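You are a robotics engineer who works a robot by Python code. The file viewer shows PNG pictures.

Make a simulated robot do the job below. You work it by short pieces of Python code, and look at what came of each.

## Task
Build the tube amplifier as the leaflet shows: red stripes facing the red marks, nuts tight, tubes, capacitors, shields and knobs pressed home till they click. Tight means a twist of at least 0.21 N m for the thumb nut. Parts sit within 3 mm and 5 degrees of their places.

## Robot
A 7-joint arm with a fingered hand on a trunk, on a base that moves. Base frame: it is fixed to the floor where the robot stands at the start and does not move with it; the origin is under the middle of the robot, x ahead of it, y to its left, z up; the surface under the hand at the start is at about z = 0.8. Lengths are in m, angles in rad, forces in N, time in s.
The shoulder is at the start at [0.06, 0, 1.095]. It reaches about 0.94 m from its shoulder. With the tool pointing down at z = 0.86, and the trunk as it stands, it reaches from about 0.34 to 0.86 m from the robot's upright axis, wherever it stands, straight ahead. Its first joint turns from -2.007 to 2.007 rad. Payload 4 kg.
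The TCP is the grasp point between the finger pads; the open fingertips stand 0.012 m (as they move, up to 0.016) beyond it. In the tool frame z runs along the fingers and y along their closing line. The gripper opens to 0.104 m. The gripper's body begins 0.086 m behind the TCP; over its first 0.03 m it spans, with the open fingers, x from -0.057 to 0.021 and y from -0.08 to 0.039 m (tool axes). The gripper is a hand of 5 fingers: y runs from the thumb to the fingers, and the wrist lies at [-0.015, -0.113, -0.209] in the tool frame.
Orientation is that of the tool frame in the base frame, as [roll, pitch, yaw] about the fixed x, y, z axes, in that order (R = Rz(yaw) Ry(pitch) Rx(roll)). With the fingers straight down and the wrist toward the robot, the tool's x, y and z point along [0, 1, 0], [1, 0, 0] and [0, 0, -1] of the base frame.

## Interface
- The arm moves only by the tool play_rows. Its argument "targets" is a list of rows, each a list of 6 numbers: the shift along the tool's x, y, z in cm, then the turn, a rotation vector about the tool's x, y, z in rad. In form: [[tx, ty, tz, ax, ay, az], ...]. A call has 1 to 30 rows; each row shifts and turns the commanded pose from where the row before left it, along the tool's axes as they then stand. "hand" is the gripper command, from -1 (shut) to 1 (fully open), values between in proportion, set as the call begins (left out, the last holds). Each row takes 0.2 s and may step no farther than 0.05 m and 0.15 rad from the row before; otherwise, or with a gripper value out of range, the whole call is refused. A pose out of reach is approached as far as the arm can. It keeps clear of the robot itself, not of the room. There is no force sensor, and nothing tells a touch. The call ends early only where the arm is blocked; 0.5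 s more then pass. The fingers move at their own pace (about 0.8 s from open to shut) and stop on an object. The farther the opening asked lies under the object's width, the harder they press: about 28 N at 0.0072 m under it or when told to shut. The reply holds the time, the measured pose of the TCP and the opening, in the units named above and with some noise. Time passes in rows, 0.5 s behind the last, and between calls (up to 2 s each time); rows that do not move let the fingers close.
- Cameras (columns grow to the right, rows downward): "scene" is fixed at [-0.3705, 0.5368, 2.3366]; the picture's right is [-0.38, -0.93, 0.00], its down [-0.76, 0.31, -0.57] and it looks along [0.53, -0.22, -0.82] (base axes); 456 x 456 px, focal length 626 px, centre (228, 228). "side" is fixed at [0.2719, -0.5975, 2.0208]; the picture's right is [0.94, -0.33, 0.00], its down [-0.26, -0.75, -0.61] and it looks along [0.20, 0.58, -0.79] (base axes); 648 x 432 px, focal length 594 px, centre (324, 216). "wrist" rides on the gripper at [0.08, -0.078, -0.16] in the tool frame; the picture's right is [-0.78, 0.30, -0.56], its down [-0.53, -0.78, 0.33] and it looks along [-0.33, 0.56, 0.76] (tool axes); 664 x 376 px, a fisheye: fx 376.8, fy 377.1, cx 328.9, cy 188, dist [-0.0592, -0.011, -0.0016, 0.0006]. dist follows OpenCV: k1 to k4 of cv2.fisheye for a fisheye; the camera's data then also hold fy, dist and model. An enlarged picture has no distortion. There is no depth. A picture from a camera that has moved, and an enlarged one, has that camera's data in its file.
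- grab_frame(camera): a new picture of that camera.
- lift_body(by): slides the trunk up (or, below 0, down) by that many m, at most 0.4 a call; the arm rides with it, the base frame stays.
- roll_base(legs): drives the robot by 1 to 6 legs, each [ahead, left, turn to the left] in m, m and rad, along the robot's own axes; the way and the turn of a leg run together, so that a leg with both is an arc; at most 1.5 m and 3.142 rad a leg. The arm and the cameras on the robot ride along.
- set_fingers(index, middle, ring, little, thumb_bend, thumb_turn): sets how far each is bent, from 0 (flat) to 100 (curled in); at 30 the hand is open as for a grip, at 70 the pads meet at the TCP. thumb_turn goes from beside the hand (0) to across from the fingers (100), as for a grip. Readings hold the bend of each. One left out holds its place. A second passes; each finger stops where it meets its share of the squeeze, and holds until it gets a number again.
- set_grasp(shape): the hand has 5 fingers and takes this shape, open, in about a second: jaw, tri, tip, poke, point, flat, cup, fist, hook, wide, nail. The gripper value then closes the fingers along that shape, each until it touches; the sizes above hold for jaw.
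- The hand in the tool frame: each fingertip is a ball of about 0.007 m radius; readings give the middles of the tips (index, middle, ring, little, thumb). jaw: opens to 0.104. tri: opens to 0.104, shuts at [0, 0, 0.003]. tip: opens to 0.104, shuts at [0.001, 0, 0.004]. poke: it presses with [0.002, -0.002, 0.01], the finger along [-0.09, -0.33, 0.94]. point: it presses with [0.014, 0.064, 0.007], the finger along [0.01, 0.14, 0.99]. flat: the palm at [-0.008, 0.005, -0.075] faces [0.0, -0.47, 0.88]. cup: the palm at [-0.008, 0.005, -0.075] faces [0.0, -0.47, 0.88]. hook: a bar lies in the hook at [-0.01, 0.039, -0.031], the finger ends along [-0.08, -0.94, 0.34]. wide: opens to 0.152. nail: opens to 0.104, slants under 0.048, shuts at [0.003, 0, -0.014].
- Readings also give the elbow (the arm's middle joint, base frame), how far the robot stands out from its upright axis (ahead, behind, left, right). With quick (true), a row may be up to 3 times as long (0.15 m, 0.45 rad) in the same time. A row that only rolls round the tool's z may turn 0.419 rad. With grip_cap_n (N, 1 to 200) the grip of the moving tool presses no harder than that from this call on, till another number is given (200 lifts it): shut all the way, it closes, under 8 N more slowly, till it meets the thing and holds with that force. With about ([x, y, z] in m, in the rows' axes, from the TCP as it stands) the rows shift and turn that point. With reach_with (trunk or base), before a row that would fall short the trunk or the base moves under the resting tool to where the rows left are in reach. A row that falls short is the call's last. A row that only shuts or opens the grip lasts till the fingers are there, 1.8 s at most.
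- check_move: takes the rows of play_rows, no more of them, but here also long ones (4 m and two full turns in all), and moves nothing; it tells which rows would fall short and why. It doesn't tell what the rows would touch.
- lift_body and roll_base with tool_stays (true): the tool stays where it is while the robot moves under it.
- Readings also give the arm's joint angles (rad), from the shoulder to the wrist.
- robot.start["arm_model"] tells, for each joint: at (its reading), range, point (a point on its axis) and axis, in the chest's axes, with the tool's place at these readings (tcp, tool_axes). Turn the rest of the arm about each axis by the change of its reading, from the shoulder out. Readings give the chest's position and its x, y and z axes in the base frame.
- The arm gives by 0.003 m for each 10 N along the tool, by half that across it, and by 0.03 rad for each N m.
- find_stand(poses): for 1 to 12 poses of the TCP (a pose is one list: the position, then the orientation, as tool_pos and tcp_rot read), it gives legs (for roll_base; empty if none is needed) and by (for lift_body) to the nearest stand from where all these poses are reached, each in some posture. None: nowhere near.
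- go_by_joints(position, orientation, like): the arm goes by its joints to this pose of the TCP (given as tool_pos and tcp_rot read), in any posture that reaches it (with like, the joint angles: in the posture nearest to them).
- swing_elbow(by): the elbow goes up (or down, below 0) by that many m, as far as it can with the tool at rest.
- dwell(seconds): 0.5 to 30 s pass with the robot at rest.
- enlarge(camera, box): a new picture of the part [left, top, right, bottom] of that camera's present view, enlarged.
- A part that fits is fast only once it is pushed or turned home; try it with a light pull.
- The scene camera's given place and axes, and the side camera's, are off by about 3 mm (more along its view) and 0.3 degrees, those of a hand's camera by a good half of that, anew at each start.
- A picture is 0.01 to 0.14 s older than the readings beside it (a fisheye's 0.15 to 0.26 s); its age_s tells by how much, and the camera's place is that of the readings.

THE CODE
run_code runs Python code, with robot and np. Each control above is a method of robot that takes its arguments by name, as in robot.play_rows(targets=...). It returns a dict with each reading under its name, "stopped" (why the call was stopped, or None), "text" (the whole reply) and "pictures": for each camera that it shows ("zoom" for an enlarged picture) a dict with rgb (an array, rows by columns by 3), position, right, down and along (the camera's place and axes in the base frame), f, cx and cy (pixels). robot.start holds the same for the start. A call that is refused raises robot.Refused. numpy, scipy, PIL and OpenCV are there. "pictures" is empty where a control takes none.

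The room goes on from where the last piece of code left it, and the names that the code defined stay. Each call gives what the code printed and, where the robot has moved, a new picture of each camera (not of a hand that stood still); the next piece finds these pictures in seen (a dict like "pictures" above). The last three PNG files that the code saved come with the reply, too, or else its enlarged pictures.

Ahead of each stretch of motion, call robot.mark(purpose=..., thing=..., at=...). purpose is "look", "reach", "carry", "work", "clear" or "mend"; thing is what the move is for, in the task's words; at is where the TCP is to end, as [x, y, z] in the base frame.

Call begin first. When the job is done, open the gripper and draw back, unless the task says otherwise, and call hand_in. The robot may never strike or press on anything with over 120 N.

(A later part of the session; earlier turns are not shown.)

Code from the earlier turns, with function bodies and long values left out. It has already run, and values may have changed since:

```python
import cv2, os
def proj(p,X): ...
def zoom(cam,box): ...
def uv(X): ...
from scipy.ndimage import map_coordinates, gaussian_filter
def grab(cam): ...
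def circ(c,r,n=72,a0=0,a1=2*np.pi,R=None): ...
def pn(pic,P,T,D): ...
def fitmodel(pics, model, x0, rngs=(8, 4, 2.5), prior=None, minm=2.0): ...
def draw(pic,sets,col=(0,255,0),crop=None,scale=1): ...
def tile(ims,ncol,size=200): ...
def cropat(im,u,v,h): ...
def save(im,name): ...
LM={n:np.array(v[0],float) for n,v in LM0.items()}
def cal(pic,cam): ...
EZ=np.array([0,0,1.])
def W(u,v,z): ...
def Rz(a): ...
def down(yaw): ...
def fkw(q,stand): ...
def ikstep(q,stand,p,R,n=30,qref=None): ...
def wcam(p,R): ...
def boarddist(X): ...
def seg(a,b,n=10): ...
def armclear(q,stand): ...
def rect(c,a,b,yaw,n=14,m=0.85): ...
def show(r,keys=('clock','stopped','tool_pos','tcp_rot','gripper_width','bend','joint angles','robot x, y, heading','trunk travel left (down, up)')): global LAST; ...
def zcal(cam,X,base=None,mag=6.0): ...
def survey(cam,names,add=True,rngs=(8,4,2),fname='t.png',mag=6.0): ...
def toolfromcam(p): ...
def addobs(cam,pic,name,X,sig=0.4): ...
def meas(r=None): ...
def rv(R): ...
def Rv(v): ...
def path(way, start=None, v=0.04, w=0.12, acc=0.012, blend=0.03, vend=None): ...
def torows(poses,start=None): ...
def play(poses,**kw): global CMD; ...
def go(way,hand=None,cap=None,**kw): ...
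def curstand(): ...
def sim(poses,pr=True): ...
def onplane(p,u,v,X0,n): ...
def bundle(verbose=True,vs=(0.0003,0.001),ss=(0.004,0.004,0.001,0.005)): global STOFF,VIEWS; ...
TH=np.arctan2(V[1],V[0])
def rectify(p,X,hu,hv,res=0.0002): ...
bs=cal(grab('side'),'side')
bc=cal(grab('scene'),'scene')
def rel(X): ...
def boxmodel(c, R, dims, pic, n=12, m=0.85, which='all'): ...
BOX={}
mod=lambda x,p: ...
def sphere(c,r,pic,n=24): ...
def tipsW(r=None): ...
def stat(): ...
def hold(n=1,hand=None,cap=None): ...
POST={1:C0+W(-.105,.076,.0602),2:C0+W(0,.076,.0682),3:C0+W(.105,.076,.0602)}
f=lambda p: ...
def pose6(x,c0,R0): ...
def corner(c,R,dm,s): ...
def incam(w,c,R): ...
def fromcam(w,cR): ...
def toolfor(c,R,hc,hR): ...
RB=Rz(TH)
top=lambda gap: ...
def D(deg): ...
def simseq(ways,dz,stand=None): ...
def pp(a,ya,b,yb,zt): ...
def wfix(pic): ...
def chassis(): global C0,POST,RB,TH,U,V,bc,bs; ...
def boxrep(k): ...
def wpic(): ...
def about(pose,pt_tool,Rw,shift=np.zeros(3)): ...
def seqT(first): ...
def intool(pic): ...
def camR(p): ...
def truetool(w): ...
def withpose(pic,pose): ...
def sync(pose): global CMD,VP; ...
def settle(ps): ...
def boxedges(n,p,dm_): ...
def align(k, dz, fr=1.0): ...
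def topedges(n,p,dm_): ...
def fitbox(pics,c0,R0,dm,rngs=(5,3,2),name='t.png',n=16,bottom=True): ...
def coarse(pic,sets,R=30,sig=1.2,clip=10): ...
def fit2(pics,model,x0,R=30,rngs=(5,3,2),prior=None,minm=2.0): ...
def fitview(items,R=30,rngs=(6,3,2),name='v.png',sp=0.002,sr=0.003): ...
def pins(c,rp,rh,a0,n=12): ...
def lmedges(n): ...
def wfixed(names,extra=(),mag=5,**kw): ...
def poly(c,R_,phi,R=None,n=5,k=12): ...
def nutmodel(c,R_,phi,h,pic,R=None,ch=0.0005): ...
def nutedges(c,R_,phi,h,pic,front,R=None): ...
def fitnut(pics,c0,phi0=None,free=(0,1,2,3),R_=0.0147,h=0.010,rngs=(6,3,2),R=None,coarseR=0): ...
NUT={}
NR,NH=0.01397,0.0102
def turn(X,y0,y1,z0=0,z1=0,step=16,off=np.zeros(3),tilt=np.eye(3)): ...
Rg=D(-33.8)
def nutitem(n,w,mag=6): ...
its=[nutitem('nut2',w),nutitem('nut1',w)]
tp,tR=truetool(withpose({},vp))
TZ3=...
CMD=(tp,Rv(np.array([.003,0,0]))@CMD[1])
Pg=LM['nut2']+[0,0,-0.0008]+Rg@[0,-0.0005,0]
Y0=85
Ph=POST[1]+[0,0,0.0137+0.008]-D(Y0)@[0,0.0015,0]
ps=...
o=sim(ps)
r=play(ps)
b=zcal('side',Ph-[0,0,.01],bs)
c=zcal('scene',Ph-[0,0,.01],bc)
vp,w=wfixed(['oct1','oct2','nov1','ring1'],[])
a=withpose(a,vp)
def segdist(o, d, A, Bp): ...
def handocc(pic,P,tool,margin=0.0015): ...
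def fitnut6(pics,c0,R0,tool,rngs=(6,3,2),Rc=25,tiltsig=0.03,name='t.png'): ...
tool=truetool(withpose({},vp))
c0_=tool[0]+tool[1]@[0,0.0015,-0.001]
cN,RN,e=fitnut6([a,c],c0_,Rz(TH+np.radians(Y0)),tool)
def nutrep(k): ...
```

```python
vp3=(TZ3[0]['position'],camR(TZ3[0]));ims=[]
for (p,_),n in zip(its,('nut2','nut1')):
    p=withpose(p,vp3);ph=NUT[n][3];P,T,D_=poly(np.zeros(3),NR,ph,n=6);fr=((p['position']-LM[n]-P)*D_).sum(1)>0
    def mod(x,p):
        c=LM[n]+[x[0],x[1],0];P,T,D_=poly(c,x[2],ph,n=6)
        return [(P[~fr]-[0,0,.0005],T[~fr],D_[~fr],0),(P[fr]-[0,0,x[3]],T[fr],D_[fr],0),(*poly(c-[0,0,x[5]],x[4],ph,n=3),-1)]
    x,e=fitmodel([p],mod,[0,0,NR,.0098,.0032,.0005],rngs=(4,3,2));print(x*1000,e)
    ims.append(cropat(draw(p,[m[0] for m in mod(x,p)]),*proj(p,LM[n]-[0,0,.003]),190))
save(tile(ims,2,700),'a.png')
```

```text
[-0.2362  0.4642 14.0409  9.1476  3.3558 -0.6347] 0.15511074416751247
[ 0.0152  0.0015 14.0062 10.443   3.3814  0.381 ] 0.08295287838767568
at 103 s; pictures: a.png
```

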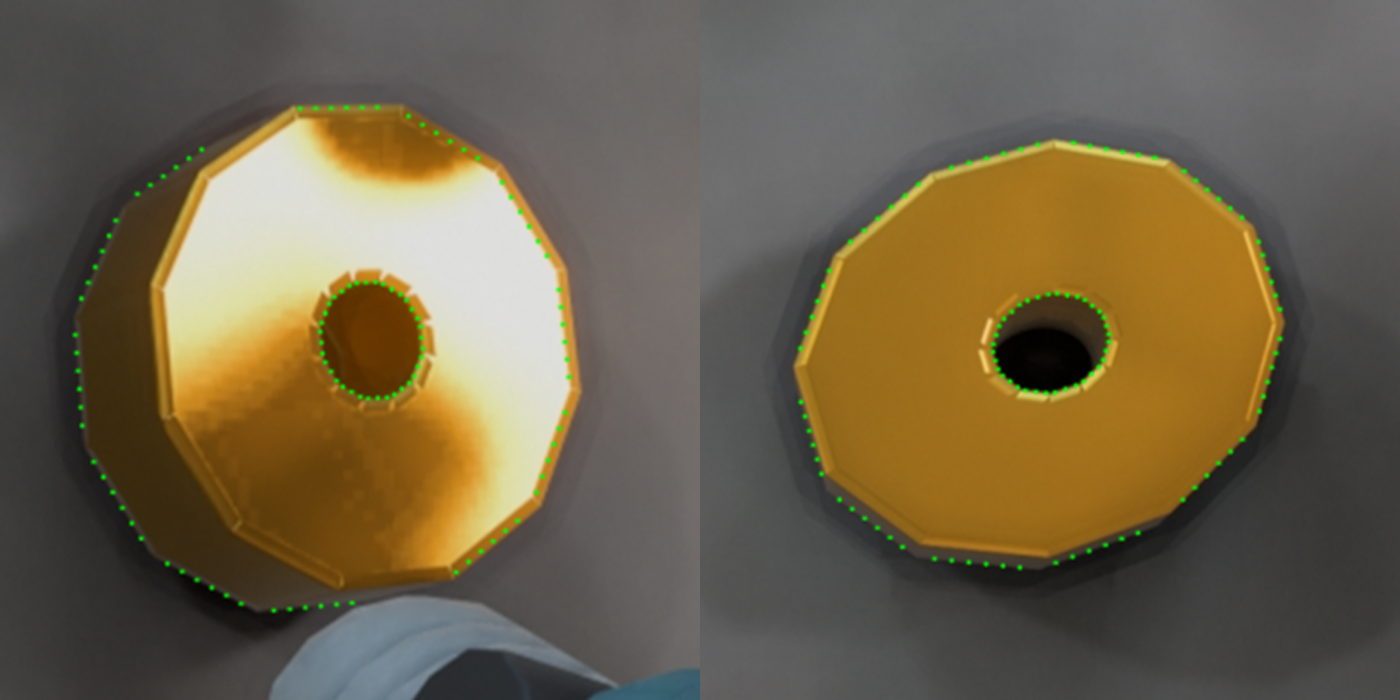

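```python
NR,NH=0.0140,0.0104
def fitnut6(pics,c0,R0,tool,rngs=(6,3,2),Rc=25,tiltsig=0.02,name='t.png',zsig=0.003):
    P,T,D_=poly(np.zeros(3),NR,0,n=6);sets={}
    for p in pics:
        front=((R0.T@(p['position']-c0)-P)*D_).sum(1)>0
        S=[(P[~front]-[0,0,.0005],T[~front],D_[~front],0),(P[front]-[0,0,NH],T[front],D_[front],0)]
        hole=(*poly(np.array([0,0,-.0004]),.00338,0,n=3),-1)
        if p['cam']!='wrist': S.append(hole)
        if tool is not None: S=[tuple(x[~handocc(p,s[0]@R0.T+c0,tool)] for x in s[:3])+(s[3],) for s in S]
        if p['cam']=='wrist': S.append(hole)
        sets[id(p)]=[s for s in S if len(s[0])>1]
    def mod(x,p):
        c,R=pose6(x,c0,R0);return [(P_@R.T+c,T_@R.T,E_@R.T,pol) for P_,T_,E_,pol in sets[id(p)]]
    x,e=fit2(pics,mod,np.zeros(6),Rc,rngs,prior=lambda y:np.concatenate([y[:2]/0.003,y[2:3]/zsig,y[3:5]/tiltsig]));c,R=pose6(x,c0,R0)
    save(tile([cropat(draw(p,[m[0] for m in mod(x,p)]),*proj(p,c-[0,0,.005]),int(0.022*p['f']/np.linalg.norm(c-p['position']))) for p in pics],len(pics),600),name)
    return c,R,e
cN,RN,e=fitnut6([a,c],cN,Rz(TH+np.radians(Y0)),tool,Rc=8);nutrep(1)
```

```text
nut top rel post [-0.92  1.65 21.75] boss [-0.5   1.19  7.27] axis uv deg [-1.65  1.8 ] yaw 84.1 in tool [-0.51  2.35 -0.76] 0.21
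at 103 s; pictures: t.png
```

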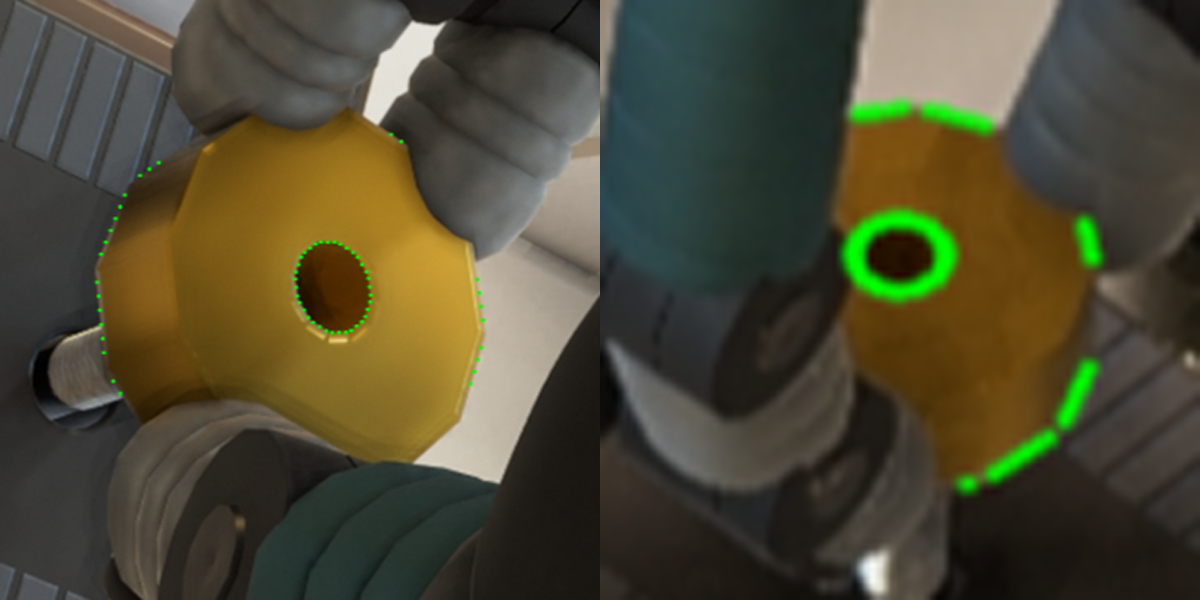

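```python
def level(axis,fr=1.0):
    a_=np.cross(axis,EZ);return Rv(fr*a_/max(np.linalg.norm(a_),1e-9)*np.arcsin(np.linalg.norm(a_)))
CMD=(tool[0],Rv(0.5*rv(tool[1]@CMD[1].T))@CMD[1])
Q=level(RN[:,2],0.75);boss=cN-RN[:,2]*.0145;tb=POST[1]+[0,0,0.003]
p1,R1=tb+Q@(CMD[0]-boss),Q@CMD[1]
robot.mark(purpose='work',thing='thumb nut',at=(p1-[0,0,.015]).tolist())
r=play(settle(path([(p1,R1,0.003),(p1-[0,0,0.007],R1,0.002)],acc=0.003,blend=0.001)))
def nutlook(k,names,cguess=None,Rg_=None,cams=('scene',),extra=(),**kw):
    global vp,w,tool,cN,RN,a
    vp,w=wfixed(names,extra);tool=truetool(withpose({},vp));a=withpose(cal(zoom('wrist',[255,195,385,325]),'wrist'),vp)
    c0_=tool[0]+tool[1]@HN[0] if cguess is None else cguess;R0_=tool[1]@HN[1] if Rg_ is None else Rg_
    pics=[a]+[zcal(cm,c0_,bc if cm=='scene' else bs) for cm in cams]
    cN,RN,e=fitnut6(pics,c0_,R0_,tool,**kw);nutrep(k)
HN=(tool[1].T@(cN-tool[0]),tool[1].T@RN)
nutlook(1,['oct1','oct2','nov1'])
```

```text
clock: 104.8 | stopped: None | gripper_width: 0.0171 | bend: [63.0, 62.0, 100.0, 100.0, 63.0, 100.0] | joint angles: [0.269, 0.766, -0.192, 1.131, 0.768, 1.525, -2.053]
  uvz [0.2367 0.6073 0.944 ] err mm [-2.5 -0.6  1.2] mrad [-2.8 -1.  -0.5] rows 9
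  view fix mm [1.5 2.2 1.5] mrad [-0.2 -0.  -3.8] res 0.42
  true tool uvz [0.2366 0.61   0.9448] vs cmd [-0.5  0.2  2. ] mrad [-1.5 -1.6 -1.5]
nut top rel post [-0.78  0.64 11.9 ] boss [-0.79  0.68 -2.6 ] axis uv deg [ 0.04 -0.17] yaw 84.4 in tool [-0.79  2.56 -0.13] 0.21
at 105 s; pictures: scene, wrist, side, v.png, t.png
```

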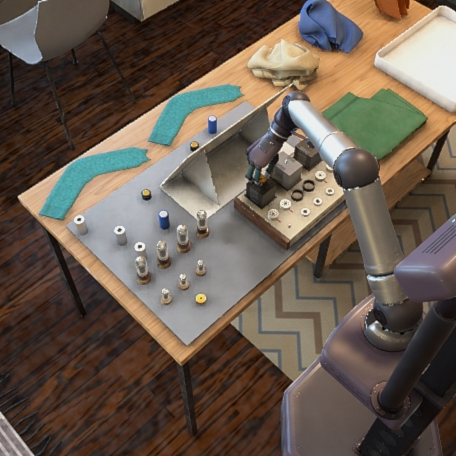

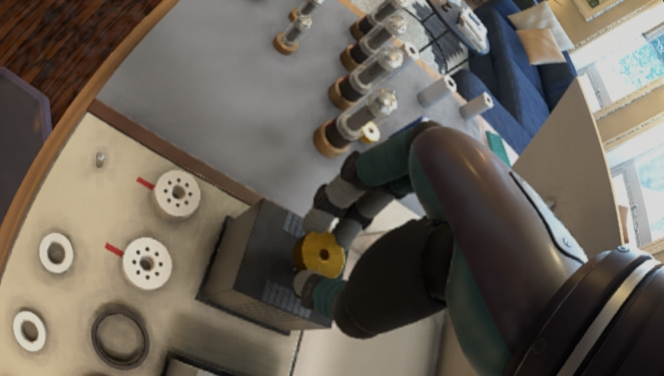

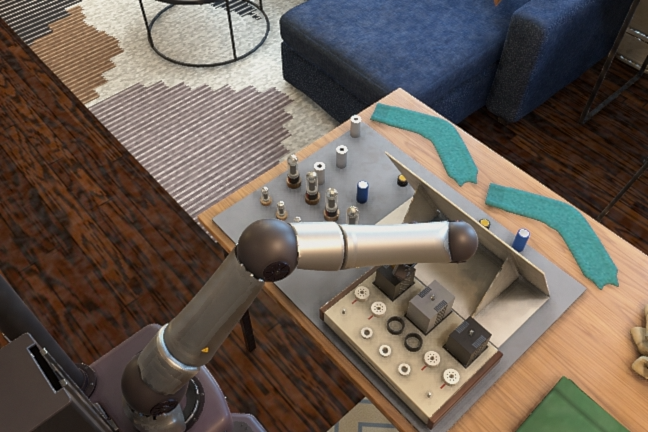

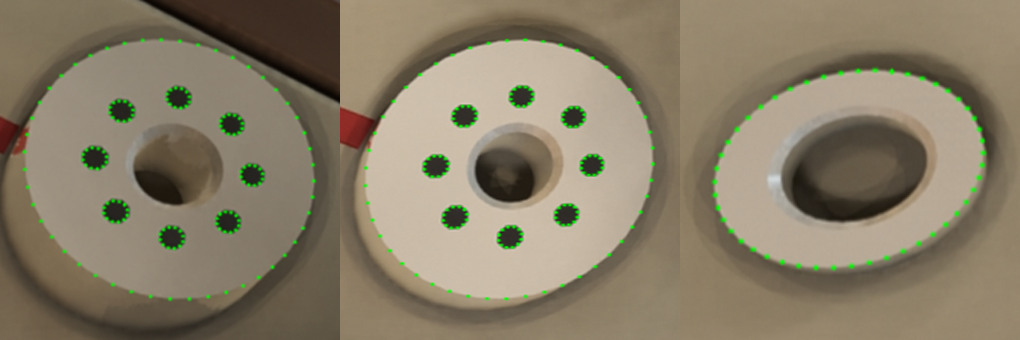

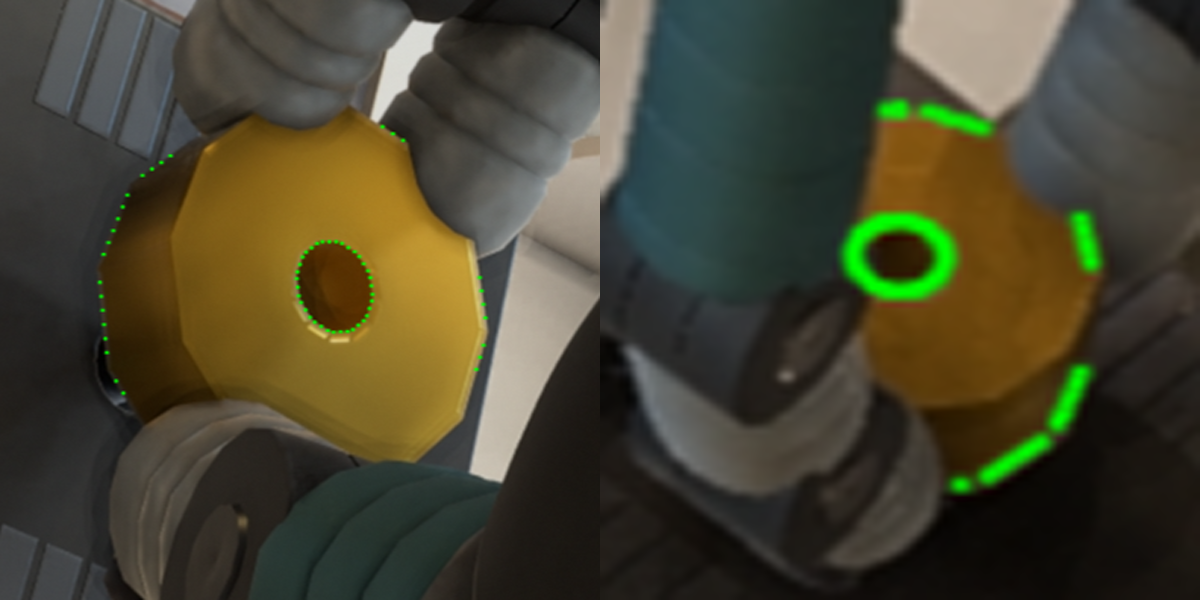

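```python
b=zcal('side',cN,bs);ax=np.array([POST[1]+[0,0,z_] for z_ in np.arange(-.014,.02,.002)])
im=draw(b,[poly(cN-[0,0,.0005],NR,np.arctan2(RN[1,0],RN[0,0]))[0],poly(cN-[0,0,NH],NR,np.arctan2(RN[1,0],RN[0,0]))[0]],scale=4)
u,v=proj(b,cN-[0,0,.01])*4
a2=withpose(cal(zoom('wrist',[265,205,375,315]),'wrist'),vp)
save(np.hstack([cropat((255*(im/255.)**0.6).astype(np.uint8),u,v,332),(255*(draw(a2,[ax,circ(POST[1]-[0,0,.014],.003,24)[0]])/255.)**0.6).astype(np.uint8)]),'a.png')
```

```text
at 105 s; pictures: a.png
```

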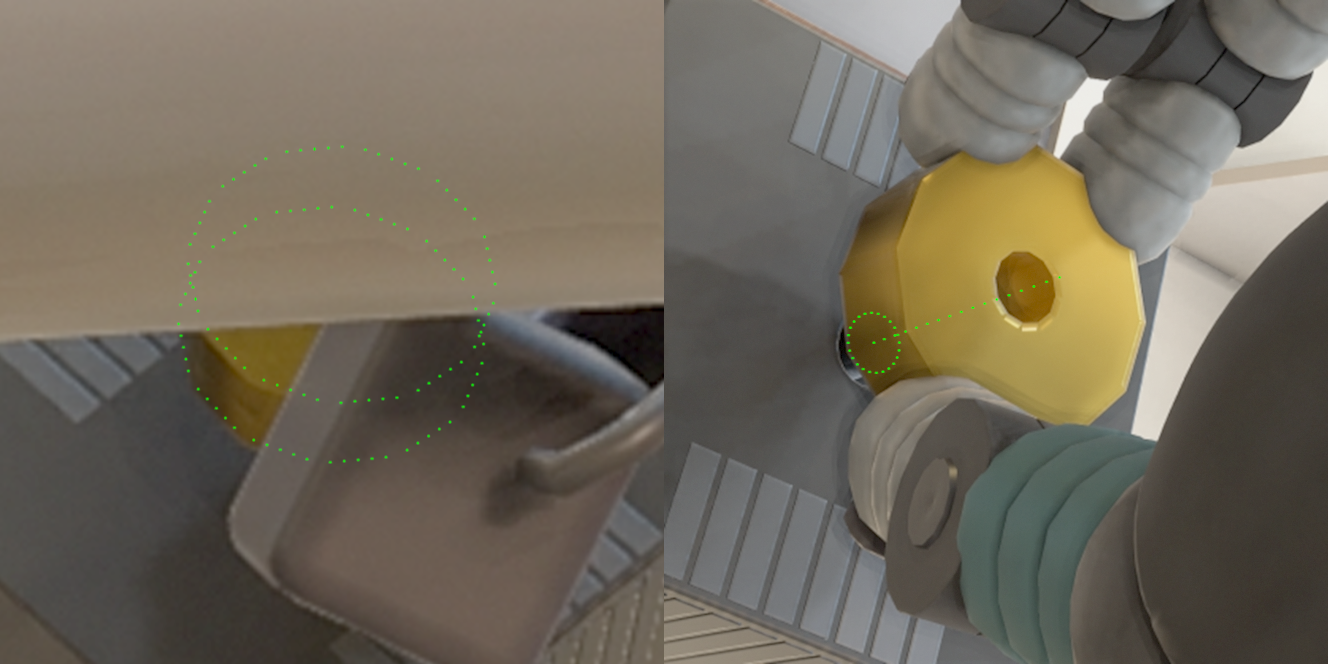

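```python
def spin(pose,X,deg,dz=0.0,step=8.3,ease=3):
    # turn the pose about the vertical through X
    n=int(np.ceil(abs(deg)/step+ease-1));v=np.minimum(1,np.minimum(np.arange(1,n+1),np.arange(n,0,-1))/ease);s=np.cumsum(v)/v.sum()
    return [(X+Rz(np.radians(deg*a_))@(pose[0]-X)+[0,0,dz*a_],Rz(np.radians(deg*a_))@pose[1]) for a_ in s]
hn=np.array([-0.0005,0.0023,-0.001]);Xn=CMD[0]+CMD[1]@hn;print('cmd nut axis rel post',(uv(Xn)-uv(POST[1]))*1000)
ps=settle(spin(CMD,Xn,-158,-0.0005));o=sim(ps);print(robot.check_move(targets=torows(ps))['text'][:60])
r=play(ps);print(r['fingertips'])
w=cal(grab('wrist'),'wrist')
for n in ['oct1','oct2','oct3','ring1','ring2','nov1','TPs','T2s','T1s']: print(n,proj(w,LM[n]).round())
```

```text
cmd nut axis rel post [-0.0544  0.092  10.7407]
sim max err 0.1 min board clear 0.03 q end [-0.86  1.02 -1.42  1.53  0.51  0.99  0.85] limit margin [1.07 0.71 1.14 0.87 1.92 0.53 0.97]
every row is in reach
fingertips at the last pose, as now be
clock: 109.9 | stopped: None | gripper_width: 0.0181 | bend: [63.0, 63.0, 100.0, 100.0, 63.0, 100.0] | joint angles: [-0.826, 1.038, -1.424, 1.504, 0.543, 0.997, 0.824]
  uvz [0.2332 0.6079 0.9431] err mm [-2.  -1.5  0.8] mrad [ 1.8 -2.2  1. ] rows 23
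[[0.0086, 0.0165, 0.0036], [-0.0093, 0.0168, 0.0034], [-0.0257, -0.0033, -0.0669], [-0.0361, -0.0052, -0.0712], [0.004, -0.0168, 0.0031]]
oct1 [318. 368.]
oct2 [352. 315.]
oct3 [421. 196.]
ring1 [380. 269.]
ring2 [403. 229.]
nov1 [402. 336.]
TPs [381. 159.]
T2s [418. 105.]
T1s [298. 260.]
at 110 s; pictures: scene, wrist, side
```

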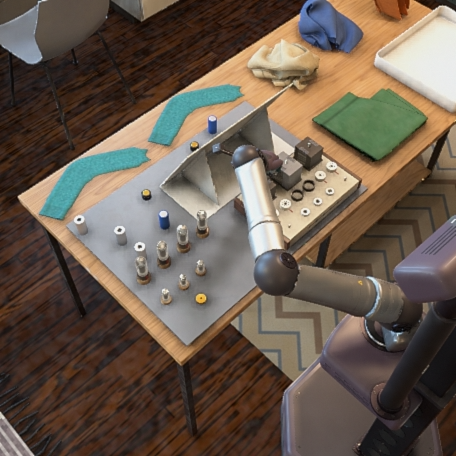

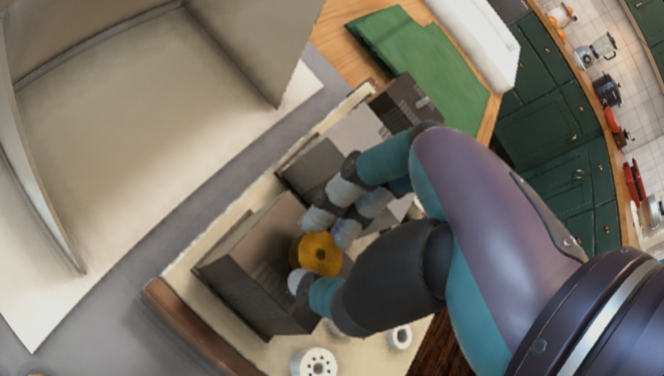

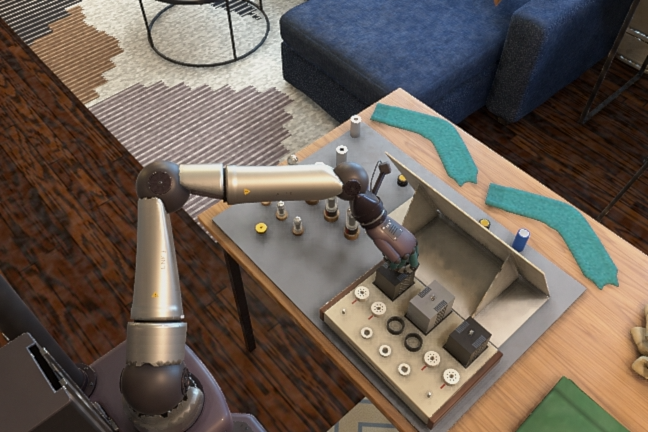

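```python
nutlook(1,['oct1'],extra=['T1s'],cams=('side',),Rc=35)
b=zcal('side',cN,bs);u,v=proj(b,cN-[0,0,.01])
save(np.hstack([cv2.resize((255*(cropat(b['rgb'],u,v,90)/255.)**0.6).astype(np.uint8),(664,664),interpolation=cv2.INTER_CUBIC),(255*(a['rgb']/255.)**0.6).astype(np.uint8)]),'a.png')
```

```text
view fix mm [-0.2 -0.4 -1.9] mrad [-0.1 -2.3  0.1] res 0.41
  true tool uvz [0.2334 0.608  0.9417] vs cmd [ 0.9 -2.4 -0.6] mrad [ 1.3 -4.2 -0.7]
nut top rel post [-5.43  1.88 16.76] boss [-5.84  2.11  2.27] axis uv deg [ 1.61 -0.91] yaw -74.0 in tool [ 5.17 -2.31 -8.34] 0.21
at 110 s; pictures: v.png, t.png, a.png
```

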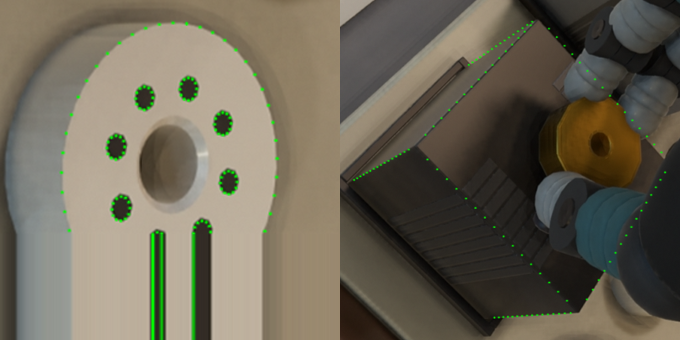

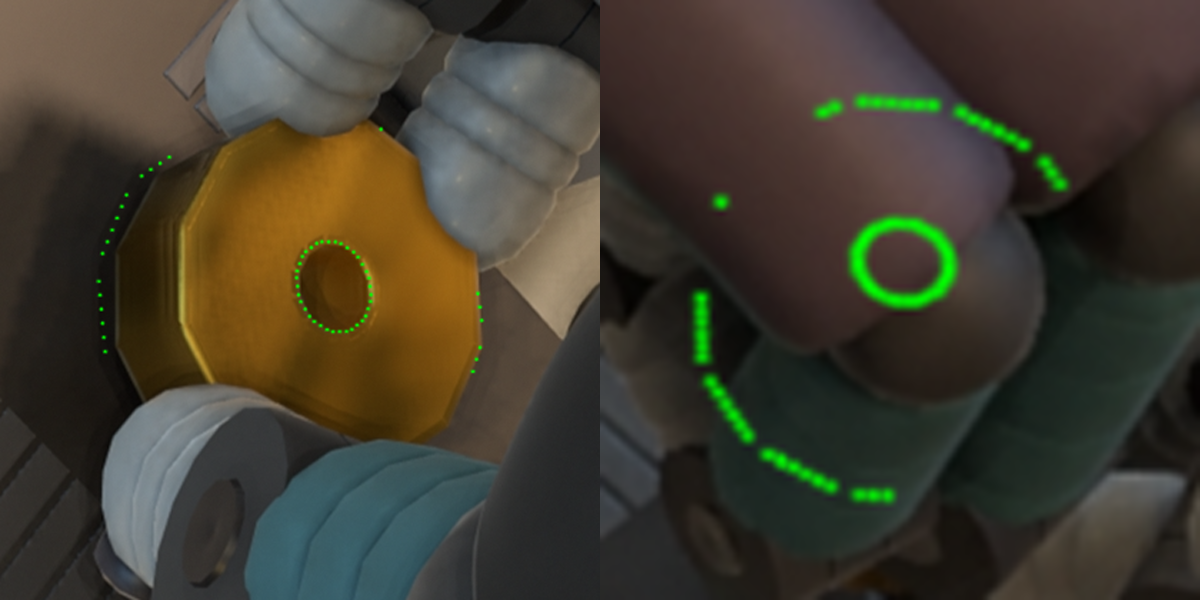

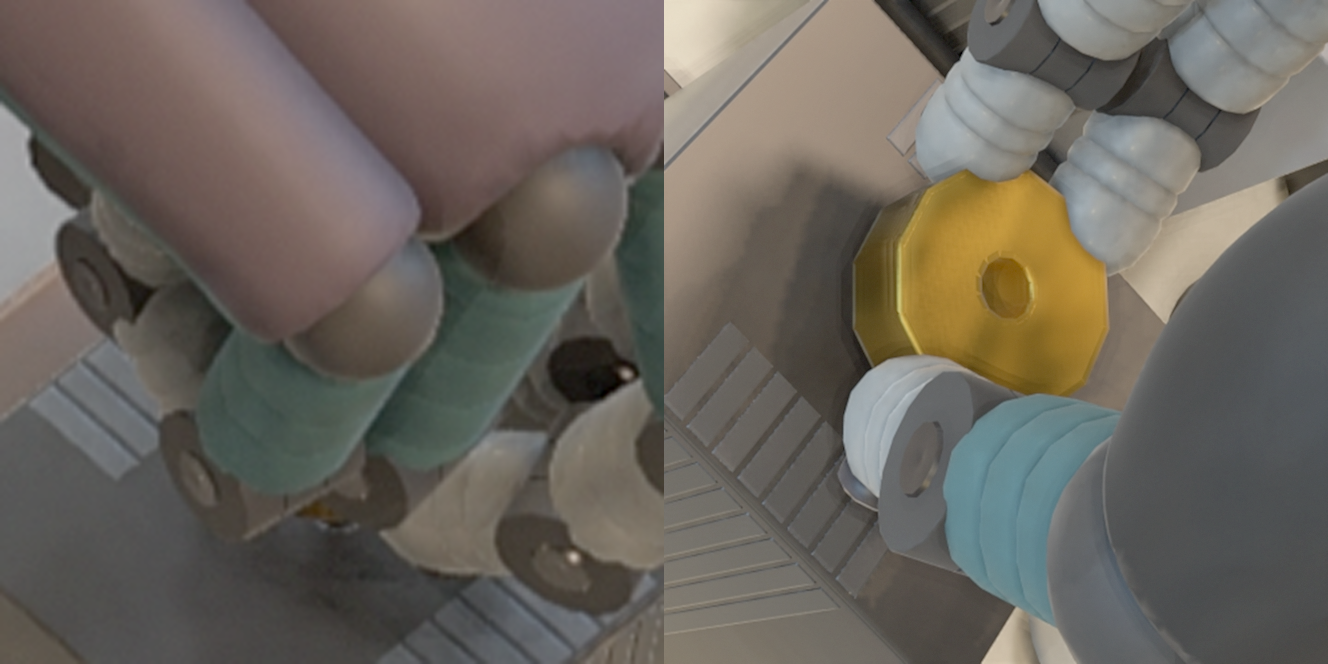

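```python
def nutscan(k,a,tool,zs=np.arange(-0.002,0.016,0.0005),name='t.png'):
    # nut upright on post k: search height and phase, then free the lateral offset
    G=np.stack([gaussian_filter(a['rgb'][...,i].astype(float),1.2) for i in range(3)],-1);Yl=(G[...,0]+G[...,1])/2-G[...,2]
    lum=G.mean(-1);Y2=Yl/(lum+15)*100
    gs=[(np.gradient(I,axis=1),np.gradient(I,axis=0)) for I in(Y2,lum)]
    def sets(c,ph):
        P,T,D_=poly(c,NR,ph,n=5);fr=((a['position']-P)*D_).sum(1)>0
        S=[(P-[0,0,.0005],T,D_,0),(P[fr]-[0,0,NH],T[fr],D_[fr],0)]
        S=[tuple(x[~handocc(a,s[0],tool,0.0005)] for x in s[:3])+(0,) for s in S]
        return S+[(*poly(c-[0,0,.0004],.00338,ph,n=2),0)]
    best=[]
    for z in zs:
        for ph in np.radians(np.arange(0,30,3)):
            S=sets(POST[k]+[0,0,z],TH+ph);P,T,D_=[np.vstack([s[i] for s in S]) for i in range(3)];p,n=pn(a,P,T,D_);sc_=0
            for o_ in(-2,0,2):
                q=p+o_*n
                for gx,gy in gs: sc_+=np.minimum(np.abs(map_coordinates(gx,[q[:,1],q[:,0]],order=1)*n[:,0]+map_coordinates(gy,[q[:,1],q[:,0]],order=1)*n[:,1]),3).sum()
            best.append((sc_/len(p),z,ph))
    _,z,ph=max(best);c0=POST[k]+[0,0,z];S=sets(c0,TH+ph)
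    def mod(x,p):
        Q=Rv([x[4],x[5],x[3]]);return [((P-c0)@Q.T+c0+x[:3],T@Q.T,D_@Q.T,0) for P,T,D_,_ in S]
    x,e=fitmodel([a],mod,np.zeros(6),(6,3,2),prior=lambda y:np.array([y[0]/.0001,y[1]/.0001,y[4]/.003,y[5]/.003]));c=c0+x[:3];ph=np.degrees(ph+x[3])
    hy=np.degrees(np.arctan2(tool[1][1,1],tool[1][0,1])-TH)
    print('nut rel post',((uv(c)-uv(POST[k]))*1000).round(2),'tilt',np.degrees(x[4:]).round(1),'phase %.1f hand yaw %.1f phase in hand %.1f'%(ph%30,hy,(ph-hy+15)%30-15),'in tool',(tool[1].T@(c-tool[0])*1000).round(2),'res',round(e,2))
    im=(255*(draw(a,[m[0] for m in mod(x,a)])/255.)**0.7).astype(np.uint8);save(im,name);return c,ph
cN,ph=nutscan(1,a,tool)
```

```text
nut rel post [-0.54 -0.92  9.23] tilt [-2.3 -1.3] phase 10.8 hand yaw -73.1 phase in hand -6.0 in tool [ 1.2   1.39 -0.66] res 0.19
at 110 s; pictures: t.png
```

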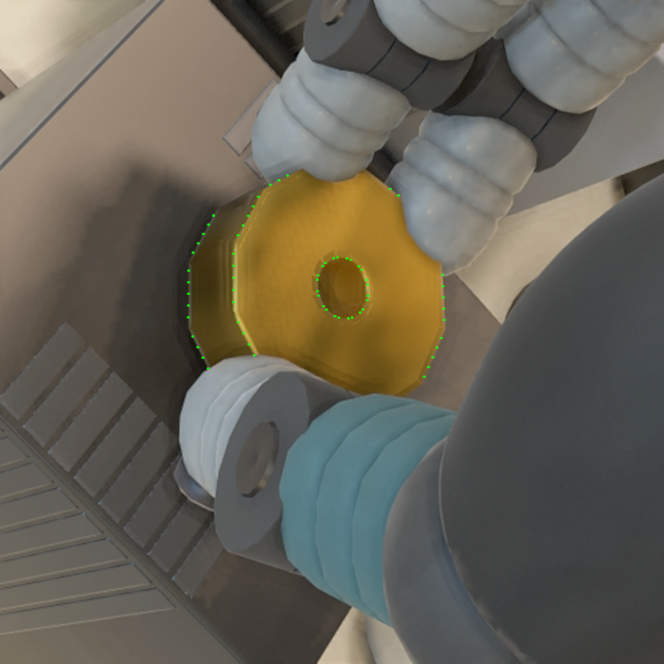

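```python
p0,R0_=CMD
r=play(settle(path([(p0+W(-0.0003,0.0022,-0.002),R0_,0.002),(p0+W(-0.0003,0.0022,-0.0075),R0_,0.002)],acc=0.003,blend=0.001)));print(r['fingertips'])
vp,w=wfixed(['oct1','nov1'],['T1s']);tool=truetool(withpose({},vp));a=withpose(cal(zoom('wrist',[255,195,385,325]),'wrist'),vp)
cN,ph=nutscan(1,a,tool)
```

```text
clock: 111.4 | stopped: None | gripper_width: 0.0182 | bend: [64.0, 62.0, 100.0, 100.0, 63.0, 100.0] | joint angles: [-0.819, 1.047, -1.412, 1.501, 0.548, 0.991, 0.829]
  uvz [0.2327 0.6102 0.9376] err mm [-2.  -1.3  2.8] mrad [2.1 0.6 0.9] rows 6
[[0.0087, 0.0158, 0.0033], [-0.0087, 0.018, 0.0045], [-0.0257, -0.0033, -0.0669], [-0.0361, -0.0052, -0.0712], [-0.0005, -0.0162, 0.0026]]
  view fix mm [-1.3  0.9 -3.1] mrad [-5.9 -0.7 -0.7] res 0.32
  true tool uvz [0.2331 0.6097 0.936 ] vs cmd [ 0.8 -2.8  1.1] mrad [-4.2 -2.8 -1.3]
nut rel post [ 0.01 -0.64  4.29] tilt [-1. -0.] phase 19.2 hand yaw -73.2 phase in hand 2.4 in tool [-0.48  1.83 -1.41] res 0.18
at 111 s; pictures: scene, wrist, side, v.png, t.png
```

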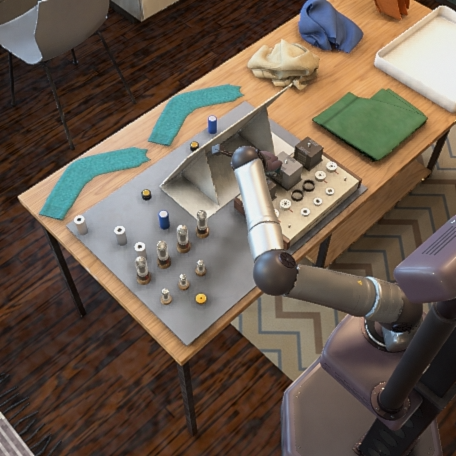

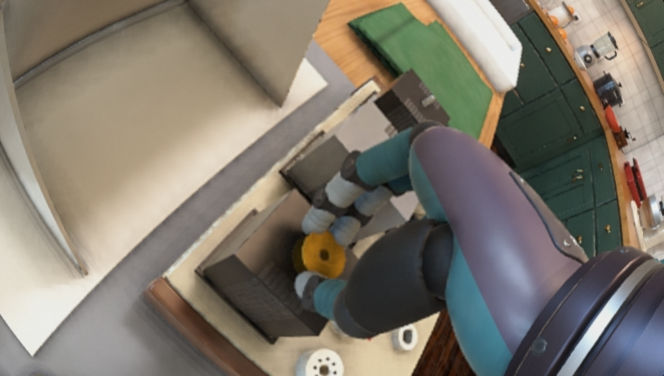

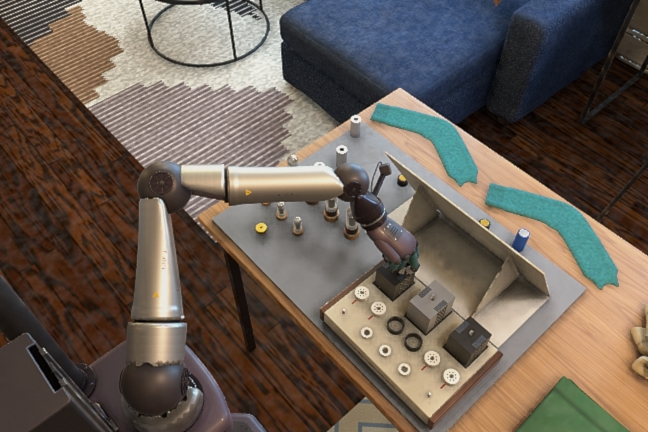

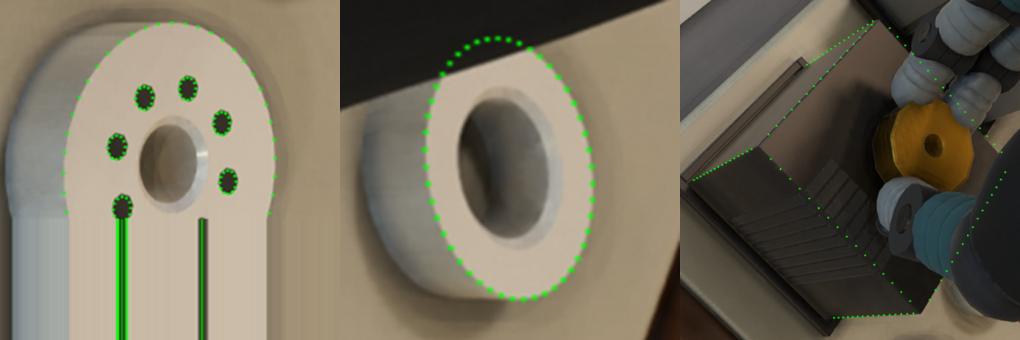

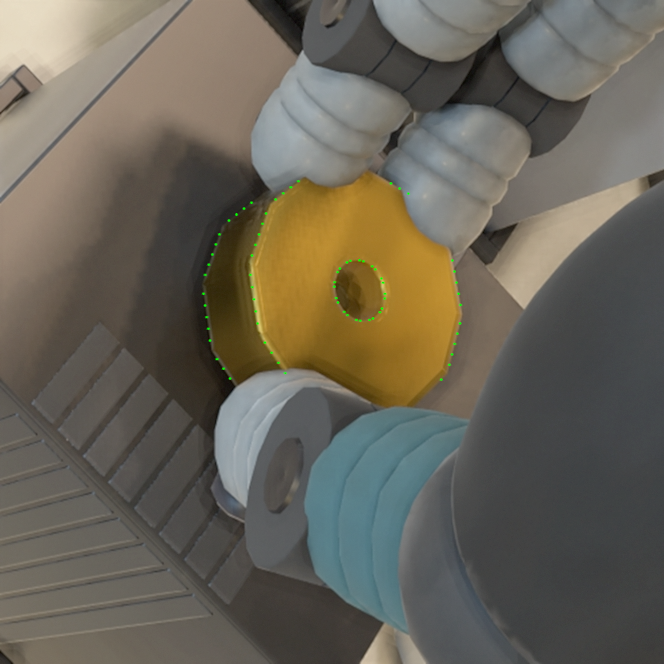

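```python
def roll(deg,pt,step=14,ease=3,hand=None,pre=0):
    # pure roll about the tool's z through pt (tool frame); deg>0 = counter-clockwise seen from above
    global CMD
    n=int(np.ceil(abs(deg)/step+ease-1));v=np.minimum(1,np.minimum(np.arange(1,n+1),np.arange(n,0,-1))/ease);d=np.radians(deg)*v/v.sum()
    rows=[[0,0,0,0,0,0]]*pre+[[0,0,0,0,0,float(-x)] for x in d]+[[0,0,0,0,0,0]];k={} if hand is None else {'hand':float(hand)}
    r=robot.play_rows(targets=rows,about=[float(x) for x in pt],**k);p,R=CMD;R2=R@Rz(-np.radians(deg));CMD=(p+R@pt-R2@pt,R2)
    show(r,('clock','stopped','gripper_width','joint angles'));p,R=meas(r);print('  uvz',uv(p),'err mm',((p-CMD[0])*1000).round(1),'mrad',(rv(R@CMD[1].T)*1000).round(1),'rows',len(rows));return r
def yawof(R): return np.degrees(np.arctan2(R[1,1],R[0,1])-TH)
Xc=CMD[0]+CMD[1]@[-0.0020,0.0026,0]+W(0,0.0003,0);HE=np.array([-0.0020,0.0018,0.]);print(uv(Xc)-uv(POST[1]),yawof(CMD[1]))
R1=D(yawof(CMD[1]));p1=Xc-R1@HE;p1[2]=POST[1][2]+0.0043-0.0008
r=play([(CMD[0]+[0,0,.001],CMD[1]),(0.5*(CMD[0]+p1)+[0,0,.0005],CMD[1]@Rv(0.5*rv(CMD[1].T@R1))),(p1,R1)],hand=-0.15)
r=roll(152.5,HE);print(r['fingertips'])
vp,w=wfixed(['oct1','oct2','nov1'],[]);tool=truetool(withpose({},vp));a=withpose(cal(zoom('wrist',[255,195,385,325]),'wrist'),vp)
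cN,ph=nutscan(1,a,tool)
```

```text
[0.0004 0.0012 0.0018] -73.0846006285381
clock: 113.2 | stopped: None | gripper_width: 0.0451 | bend: [53.0, 53.0, 95.0, 96.0, 53.0, 100.0] | joint angles: [-0.81, 1.03, -1.403, 1.506, 0.56, 0.983, 0.82]
  uvz [0.2329 0.6097 0.9387] err mm [-3.1 -1.2  2.1] mrad [-1.9 -0.2  1.5] rows 3
clock: 116.3 | stopped: None | gripper_width: 0.045 | joint angles: [0.255, 0.75, -0.206, 1.175, 0.775, 1.464, -1.981]
  uvz [0.236  0.6067 0.9372] err mm [-2.8 -0.3  0.6] mrad [2.3 1.5 1.1] rows 14
[[0.0086, 0.0287, 0.0041], [-0.0086, 0.0304, 0.004], [-0.0246, -0.0075, -0.0566], [-0.0353, -0.0084, -0.0618], [-0.0006, -0.0296, 0.0033]]
  view fix mm [ 0.8  2.7 -0.2] mrad [ -0.2  -0.5 -14.4] res 0.43
  true tool uvz [0.2367 0.6095 0.9371] vs cmd [-0.   0.2  0.5] mrad [ -0.7   1.7 -15.5]
nut rel post [ 0.16 -0.18  5.82] tilt [-0. -0.] phase 19.3 hand yaw 78.5 phase in hand 0.8 in tool [-0.36  1.74 -1.85] res 0.1
at 116 s; pictures: scene, wrist, side, v.png, t.png
```

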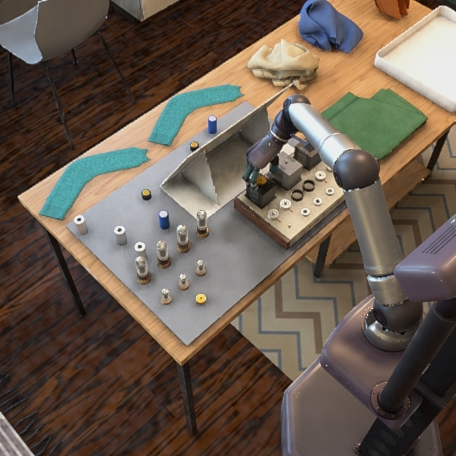

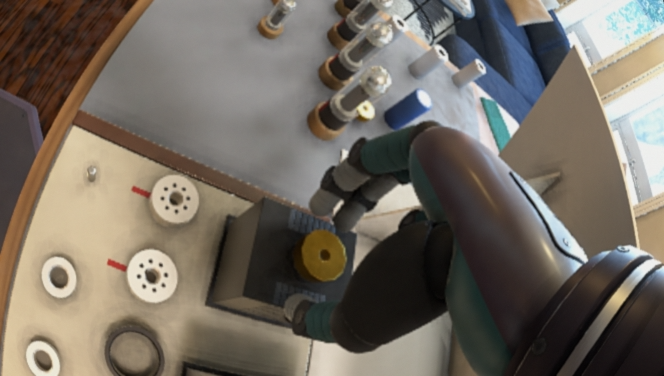

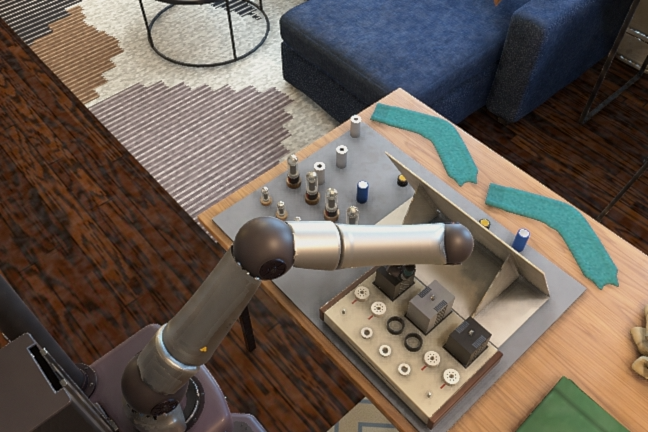

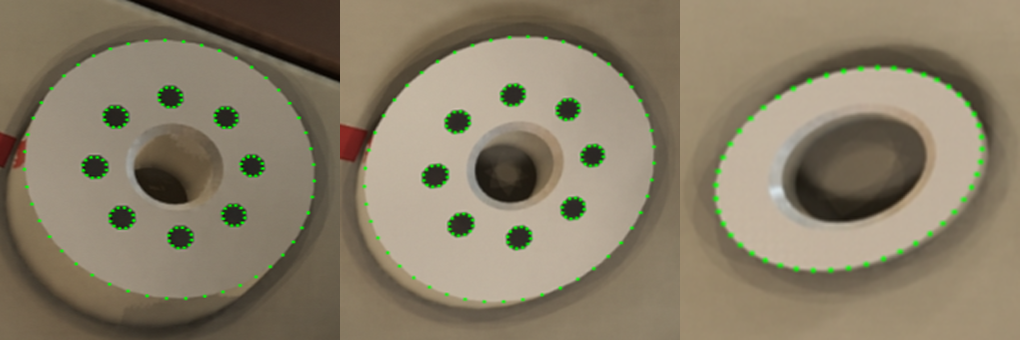

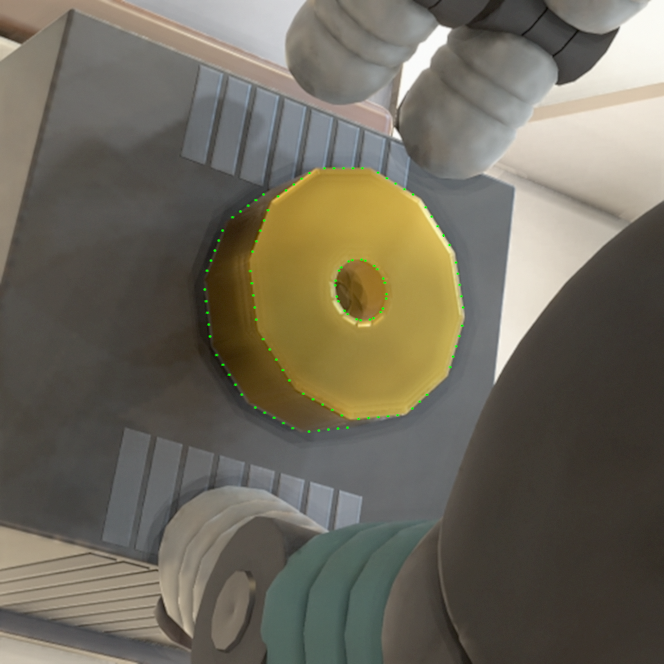

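```python
def roll(deg,pt,step=14,ease=3,hand=None,pre=(),cap=None,tail=1):
    # optional lead rows (tool-frame shifts in m), then a pure roll about the tool's z through pt
    global CMD
    n=int(np.ceil(abs(deg)/step+ease-1));v=np.minimum(1,np.minimum(np.arange(1,n+1),np.arange(n,0,-1))/ease);d=np.radians(deg)*v/v.sum()
    rows=[[float(100*x) for x in s]+[0,0,0] for s in pre]+[[0,0,0,0,0,float(-x)] for x in d]+[[0,0,0,0,0,0]]*tail;k={} if hand is None else {'hand':float(hand)}
    if cap is not None:k['grip_cap_n']=cap
    r=robot.play_rows(targets=rows,about=[float(x) for x in pt],**k);p,R=CMD;p=p+R@sum([np.array(s,float) for s in pre],np.zeros(3));R2=R@Rz(-np.radians(deg));CMD=(p+R@pt-R2@pt,R2)
    show(r,('clock','stopped','gripper_width','bend','joint angles'));p,R=meas(r);print('  uvz',uv(p),'err mm',((p-CMD[0])*1000).round(1),'mrad',(rv(R@CMD[1].T)*1000).round(1),'rows',len(rows),'yaw',round(yawof(CMD[1]),1));return r
def nutsee(k,names,extra=()):
    global vp,w,tool,a,cN,ph
    vp,w=wfixed(names,extra);tool=truetool(withpose({},vp));a=withpose(cal(zoom('wrist',[255,195,385,325]),'wrist'),vp);cN,ph=nutscan(k,a,tool)
r=roll(-150,HE,step=11,hand=-1,pre=[(0,0,0),(0,0,.001)]);print(r['fingertips'])
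nutsee(1,['oct1','nov1'],['T1s'])
```

```text
clock: 121.5 | stopped: None | gripper_width: 0.0175 | bend: [63.0, 62.0, 100.0, 100.0, 63.0, 100.0] | joint angles: [-0.815, 1.009, -1.384, 1.527, 0.55, 0.941, 0.789]
  uvz [0.2336 0.6099 0.9375] err mm [-2.6 -1.7  1.9] mrad [-4.9 -2.9 -2.1] rows 19 yaw -70.6
[[0.0079, 0.0164, 0.0036], [-0.0091, 0.0188, 0.0037], [-0.0246, -0.0042, -0.0657], [-0.0363, -0.0059, -0.0701], [-0.0004, -0.0171, 0.0033]]
  view fix mm [-1.9  0.7 -2.9] mrad [-6.  -6.4 -2.4] res 0.32
  true tool uvz [0.233  0.6104 0.9351] vs cmd [ 0.  -2.6 -0.5] mrad [-11.7  -9.8  -2.8]
nut rel post [-0.18 -0.49  4.18] tilt [0. 0.] phase 3.9 hand yaw -70.7 phase in hand 14.6 in tool [-1.01  1.53 -2.17] res 0.55
at 121 s; pictures: scene, wrist, side, v.png, t.png
```

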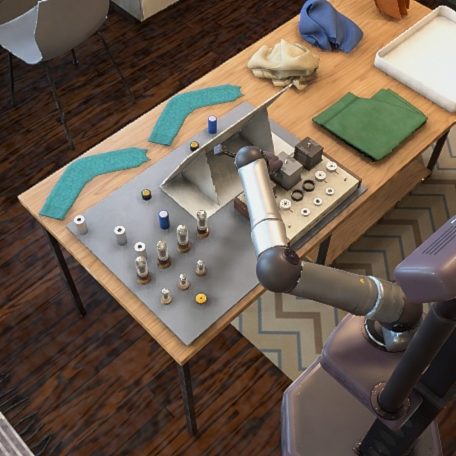

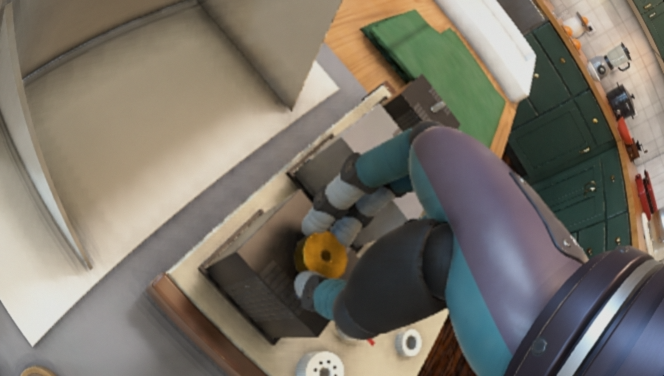

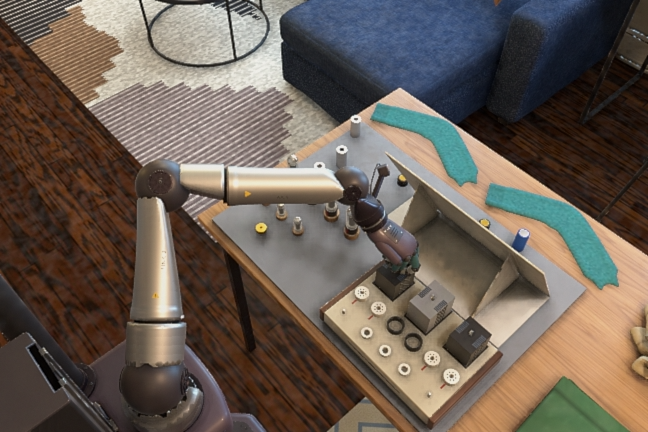

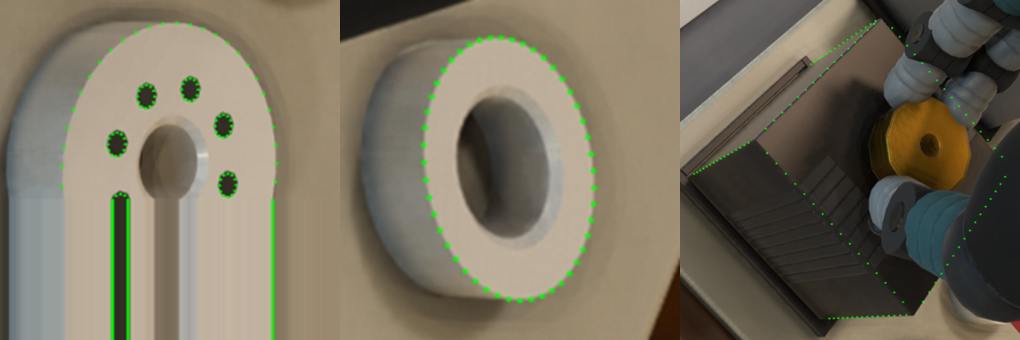

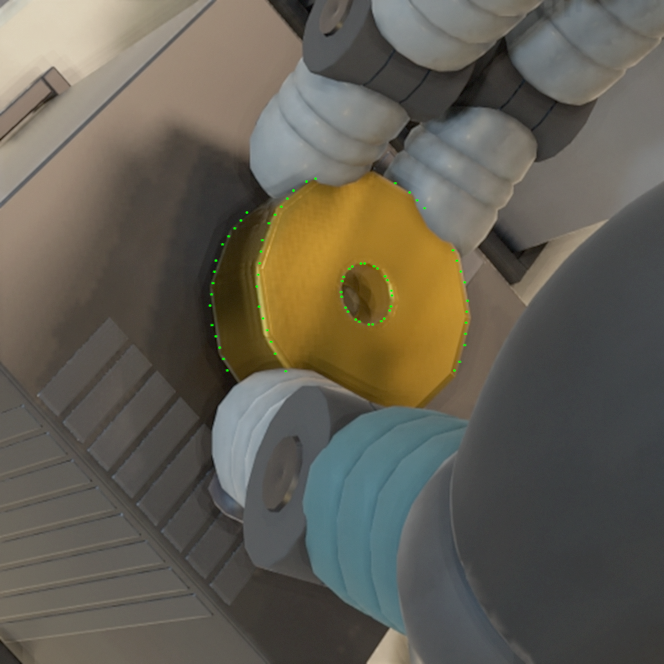

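```python
r=roll(150,HE,step=16,hand=-0.15,pre=[(0,0,-.0003),(0,0,-.0002),(0,0,0)],tail=1)
nutsee(1,['oct1','oct2','nov1'])
```

```text
clock: 125.8 | stopped: None | gripper_width: 0.0447 | bend: [53.0, 53.0, 95.0, 96.0, 53.0, 100.0] | joint angles: [0.279, 0.747, -0.161, 1.178, 0.749, 1.447, -1.974]
  uvz [0.2382 0.607  0.9376] err mm [-1.7 -2.2  1.5] mrad [ 2.9 -1.4  2.1] rows 16 yaw 79.4
  view fix mm [-0.3  2.7 -0.3] mrad [ -0.2  -4.4 -16.6] res 0.4
  true tool uvz [0.2366 0.6095 0.9373] vs cmd [-0.2  0.2  1.2] mrad [  1.4  -4.8 -16.3]
nut rel post [ 0.12 -0.23  5.42] tilt [-0.  -0.1] phase 21.1 hand yaw 78.5 phase in hand 2.7 in tool [-0.37  1.61 -1.23] res 0.12
at 126 s; pictures: scene, wrist, side, v.png, t.png
```

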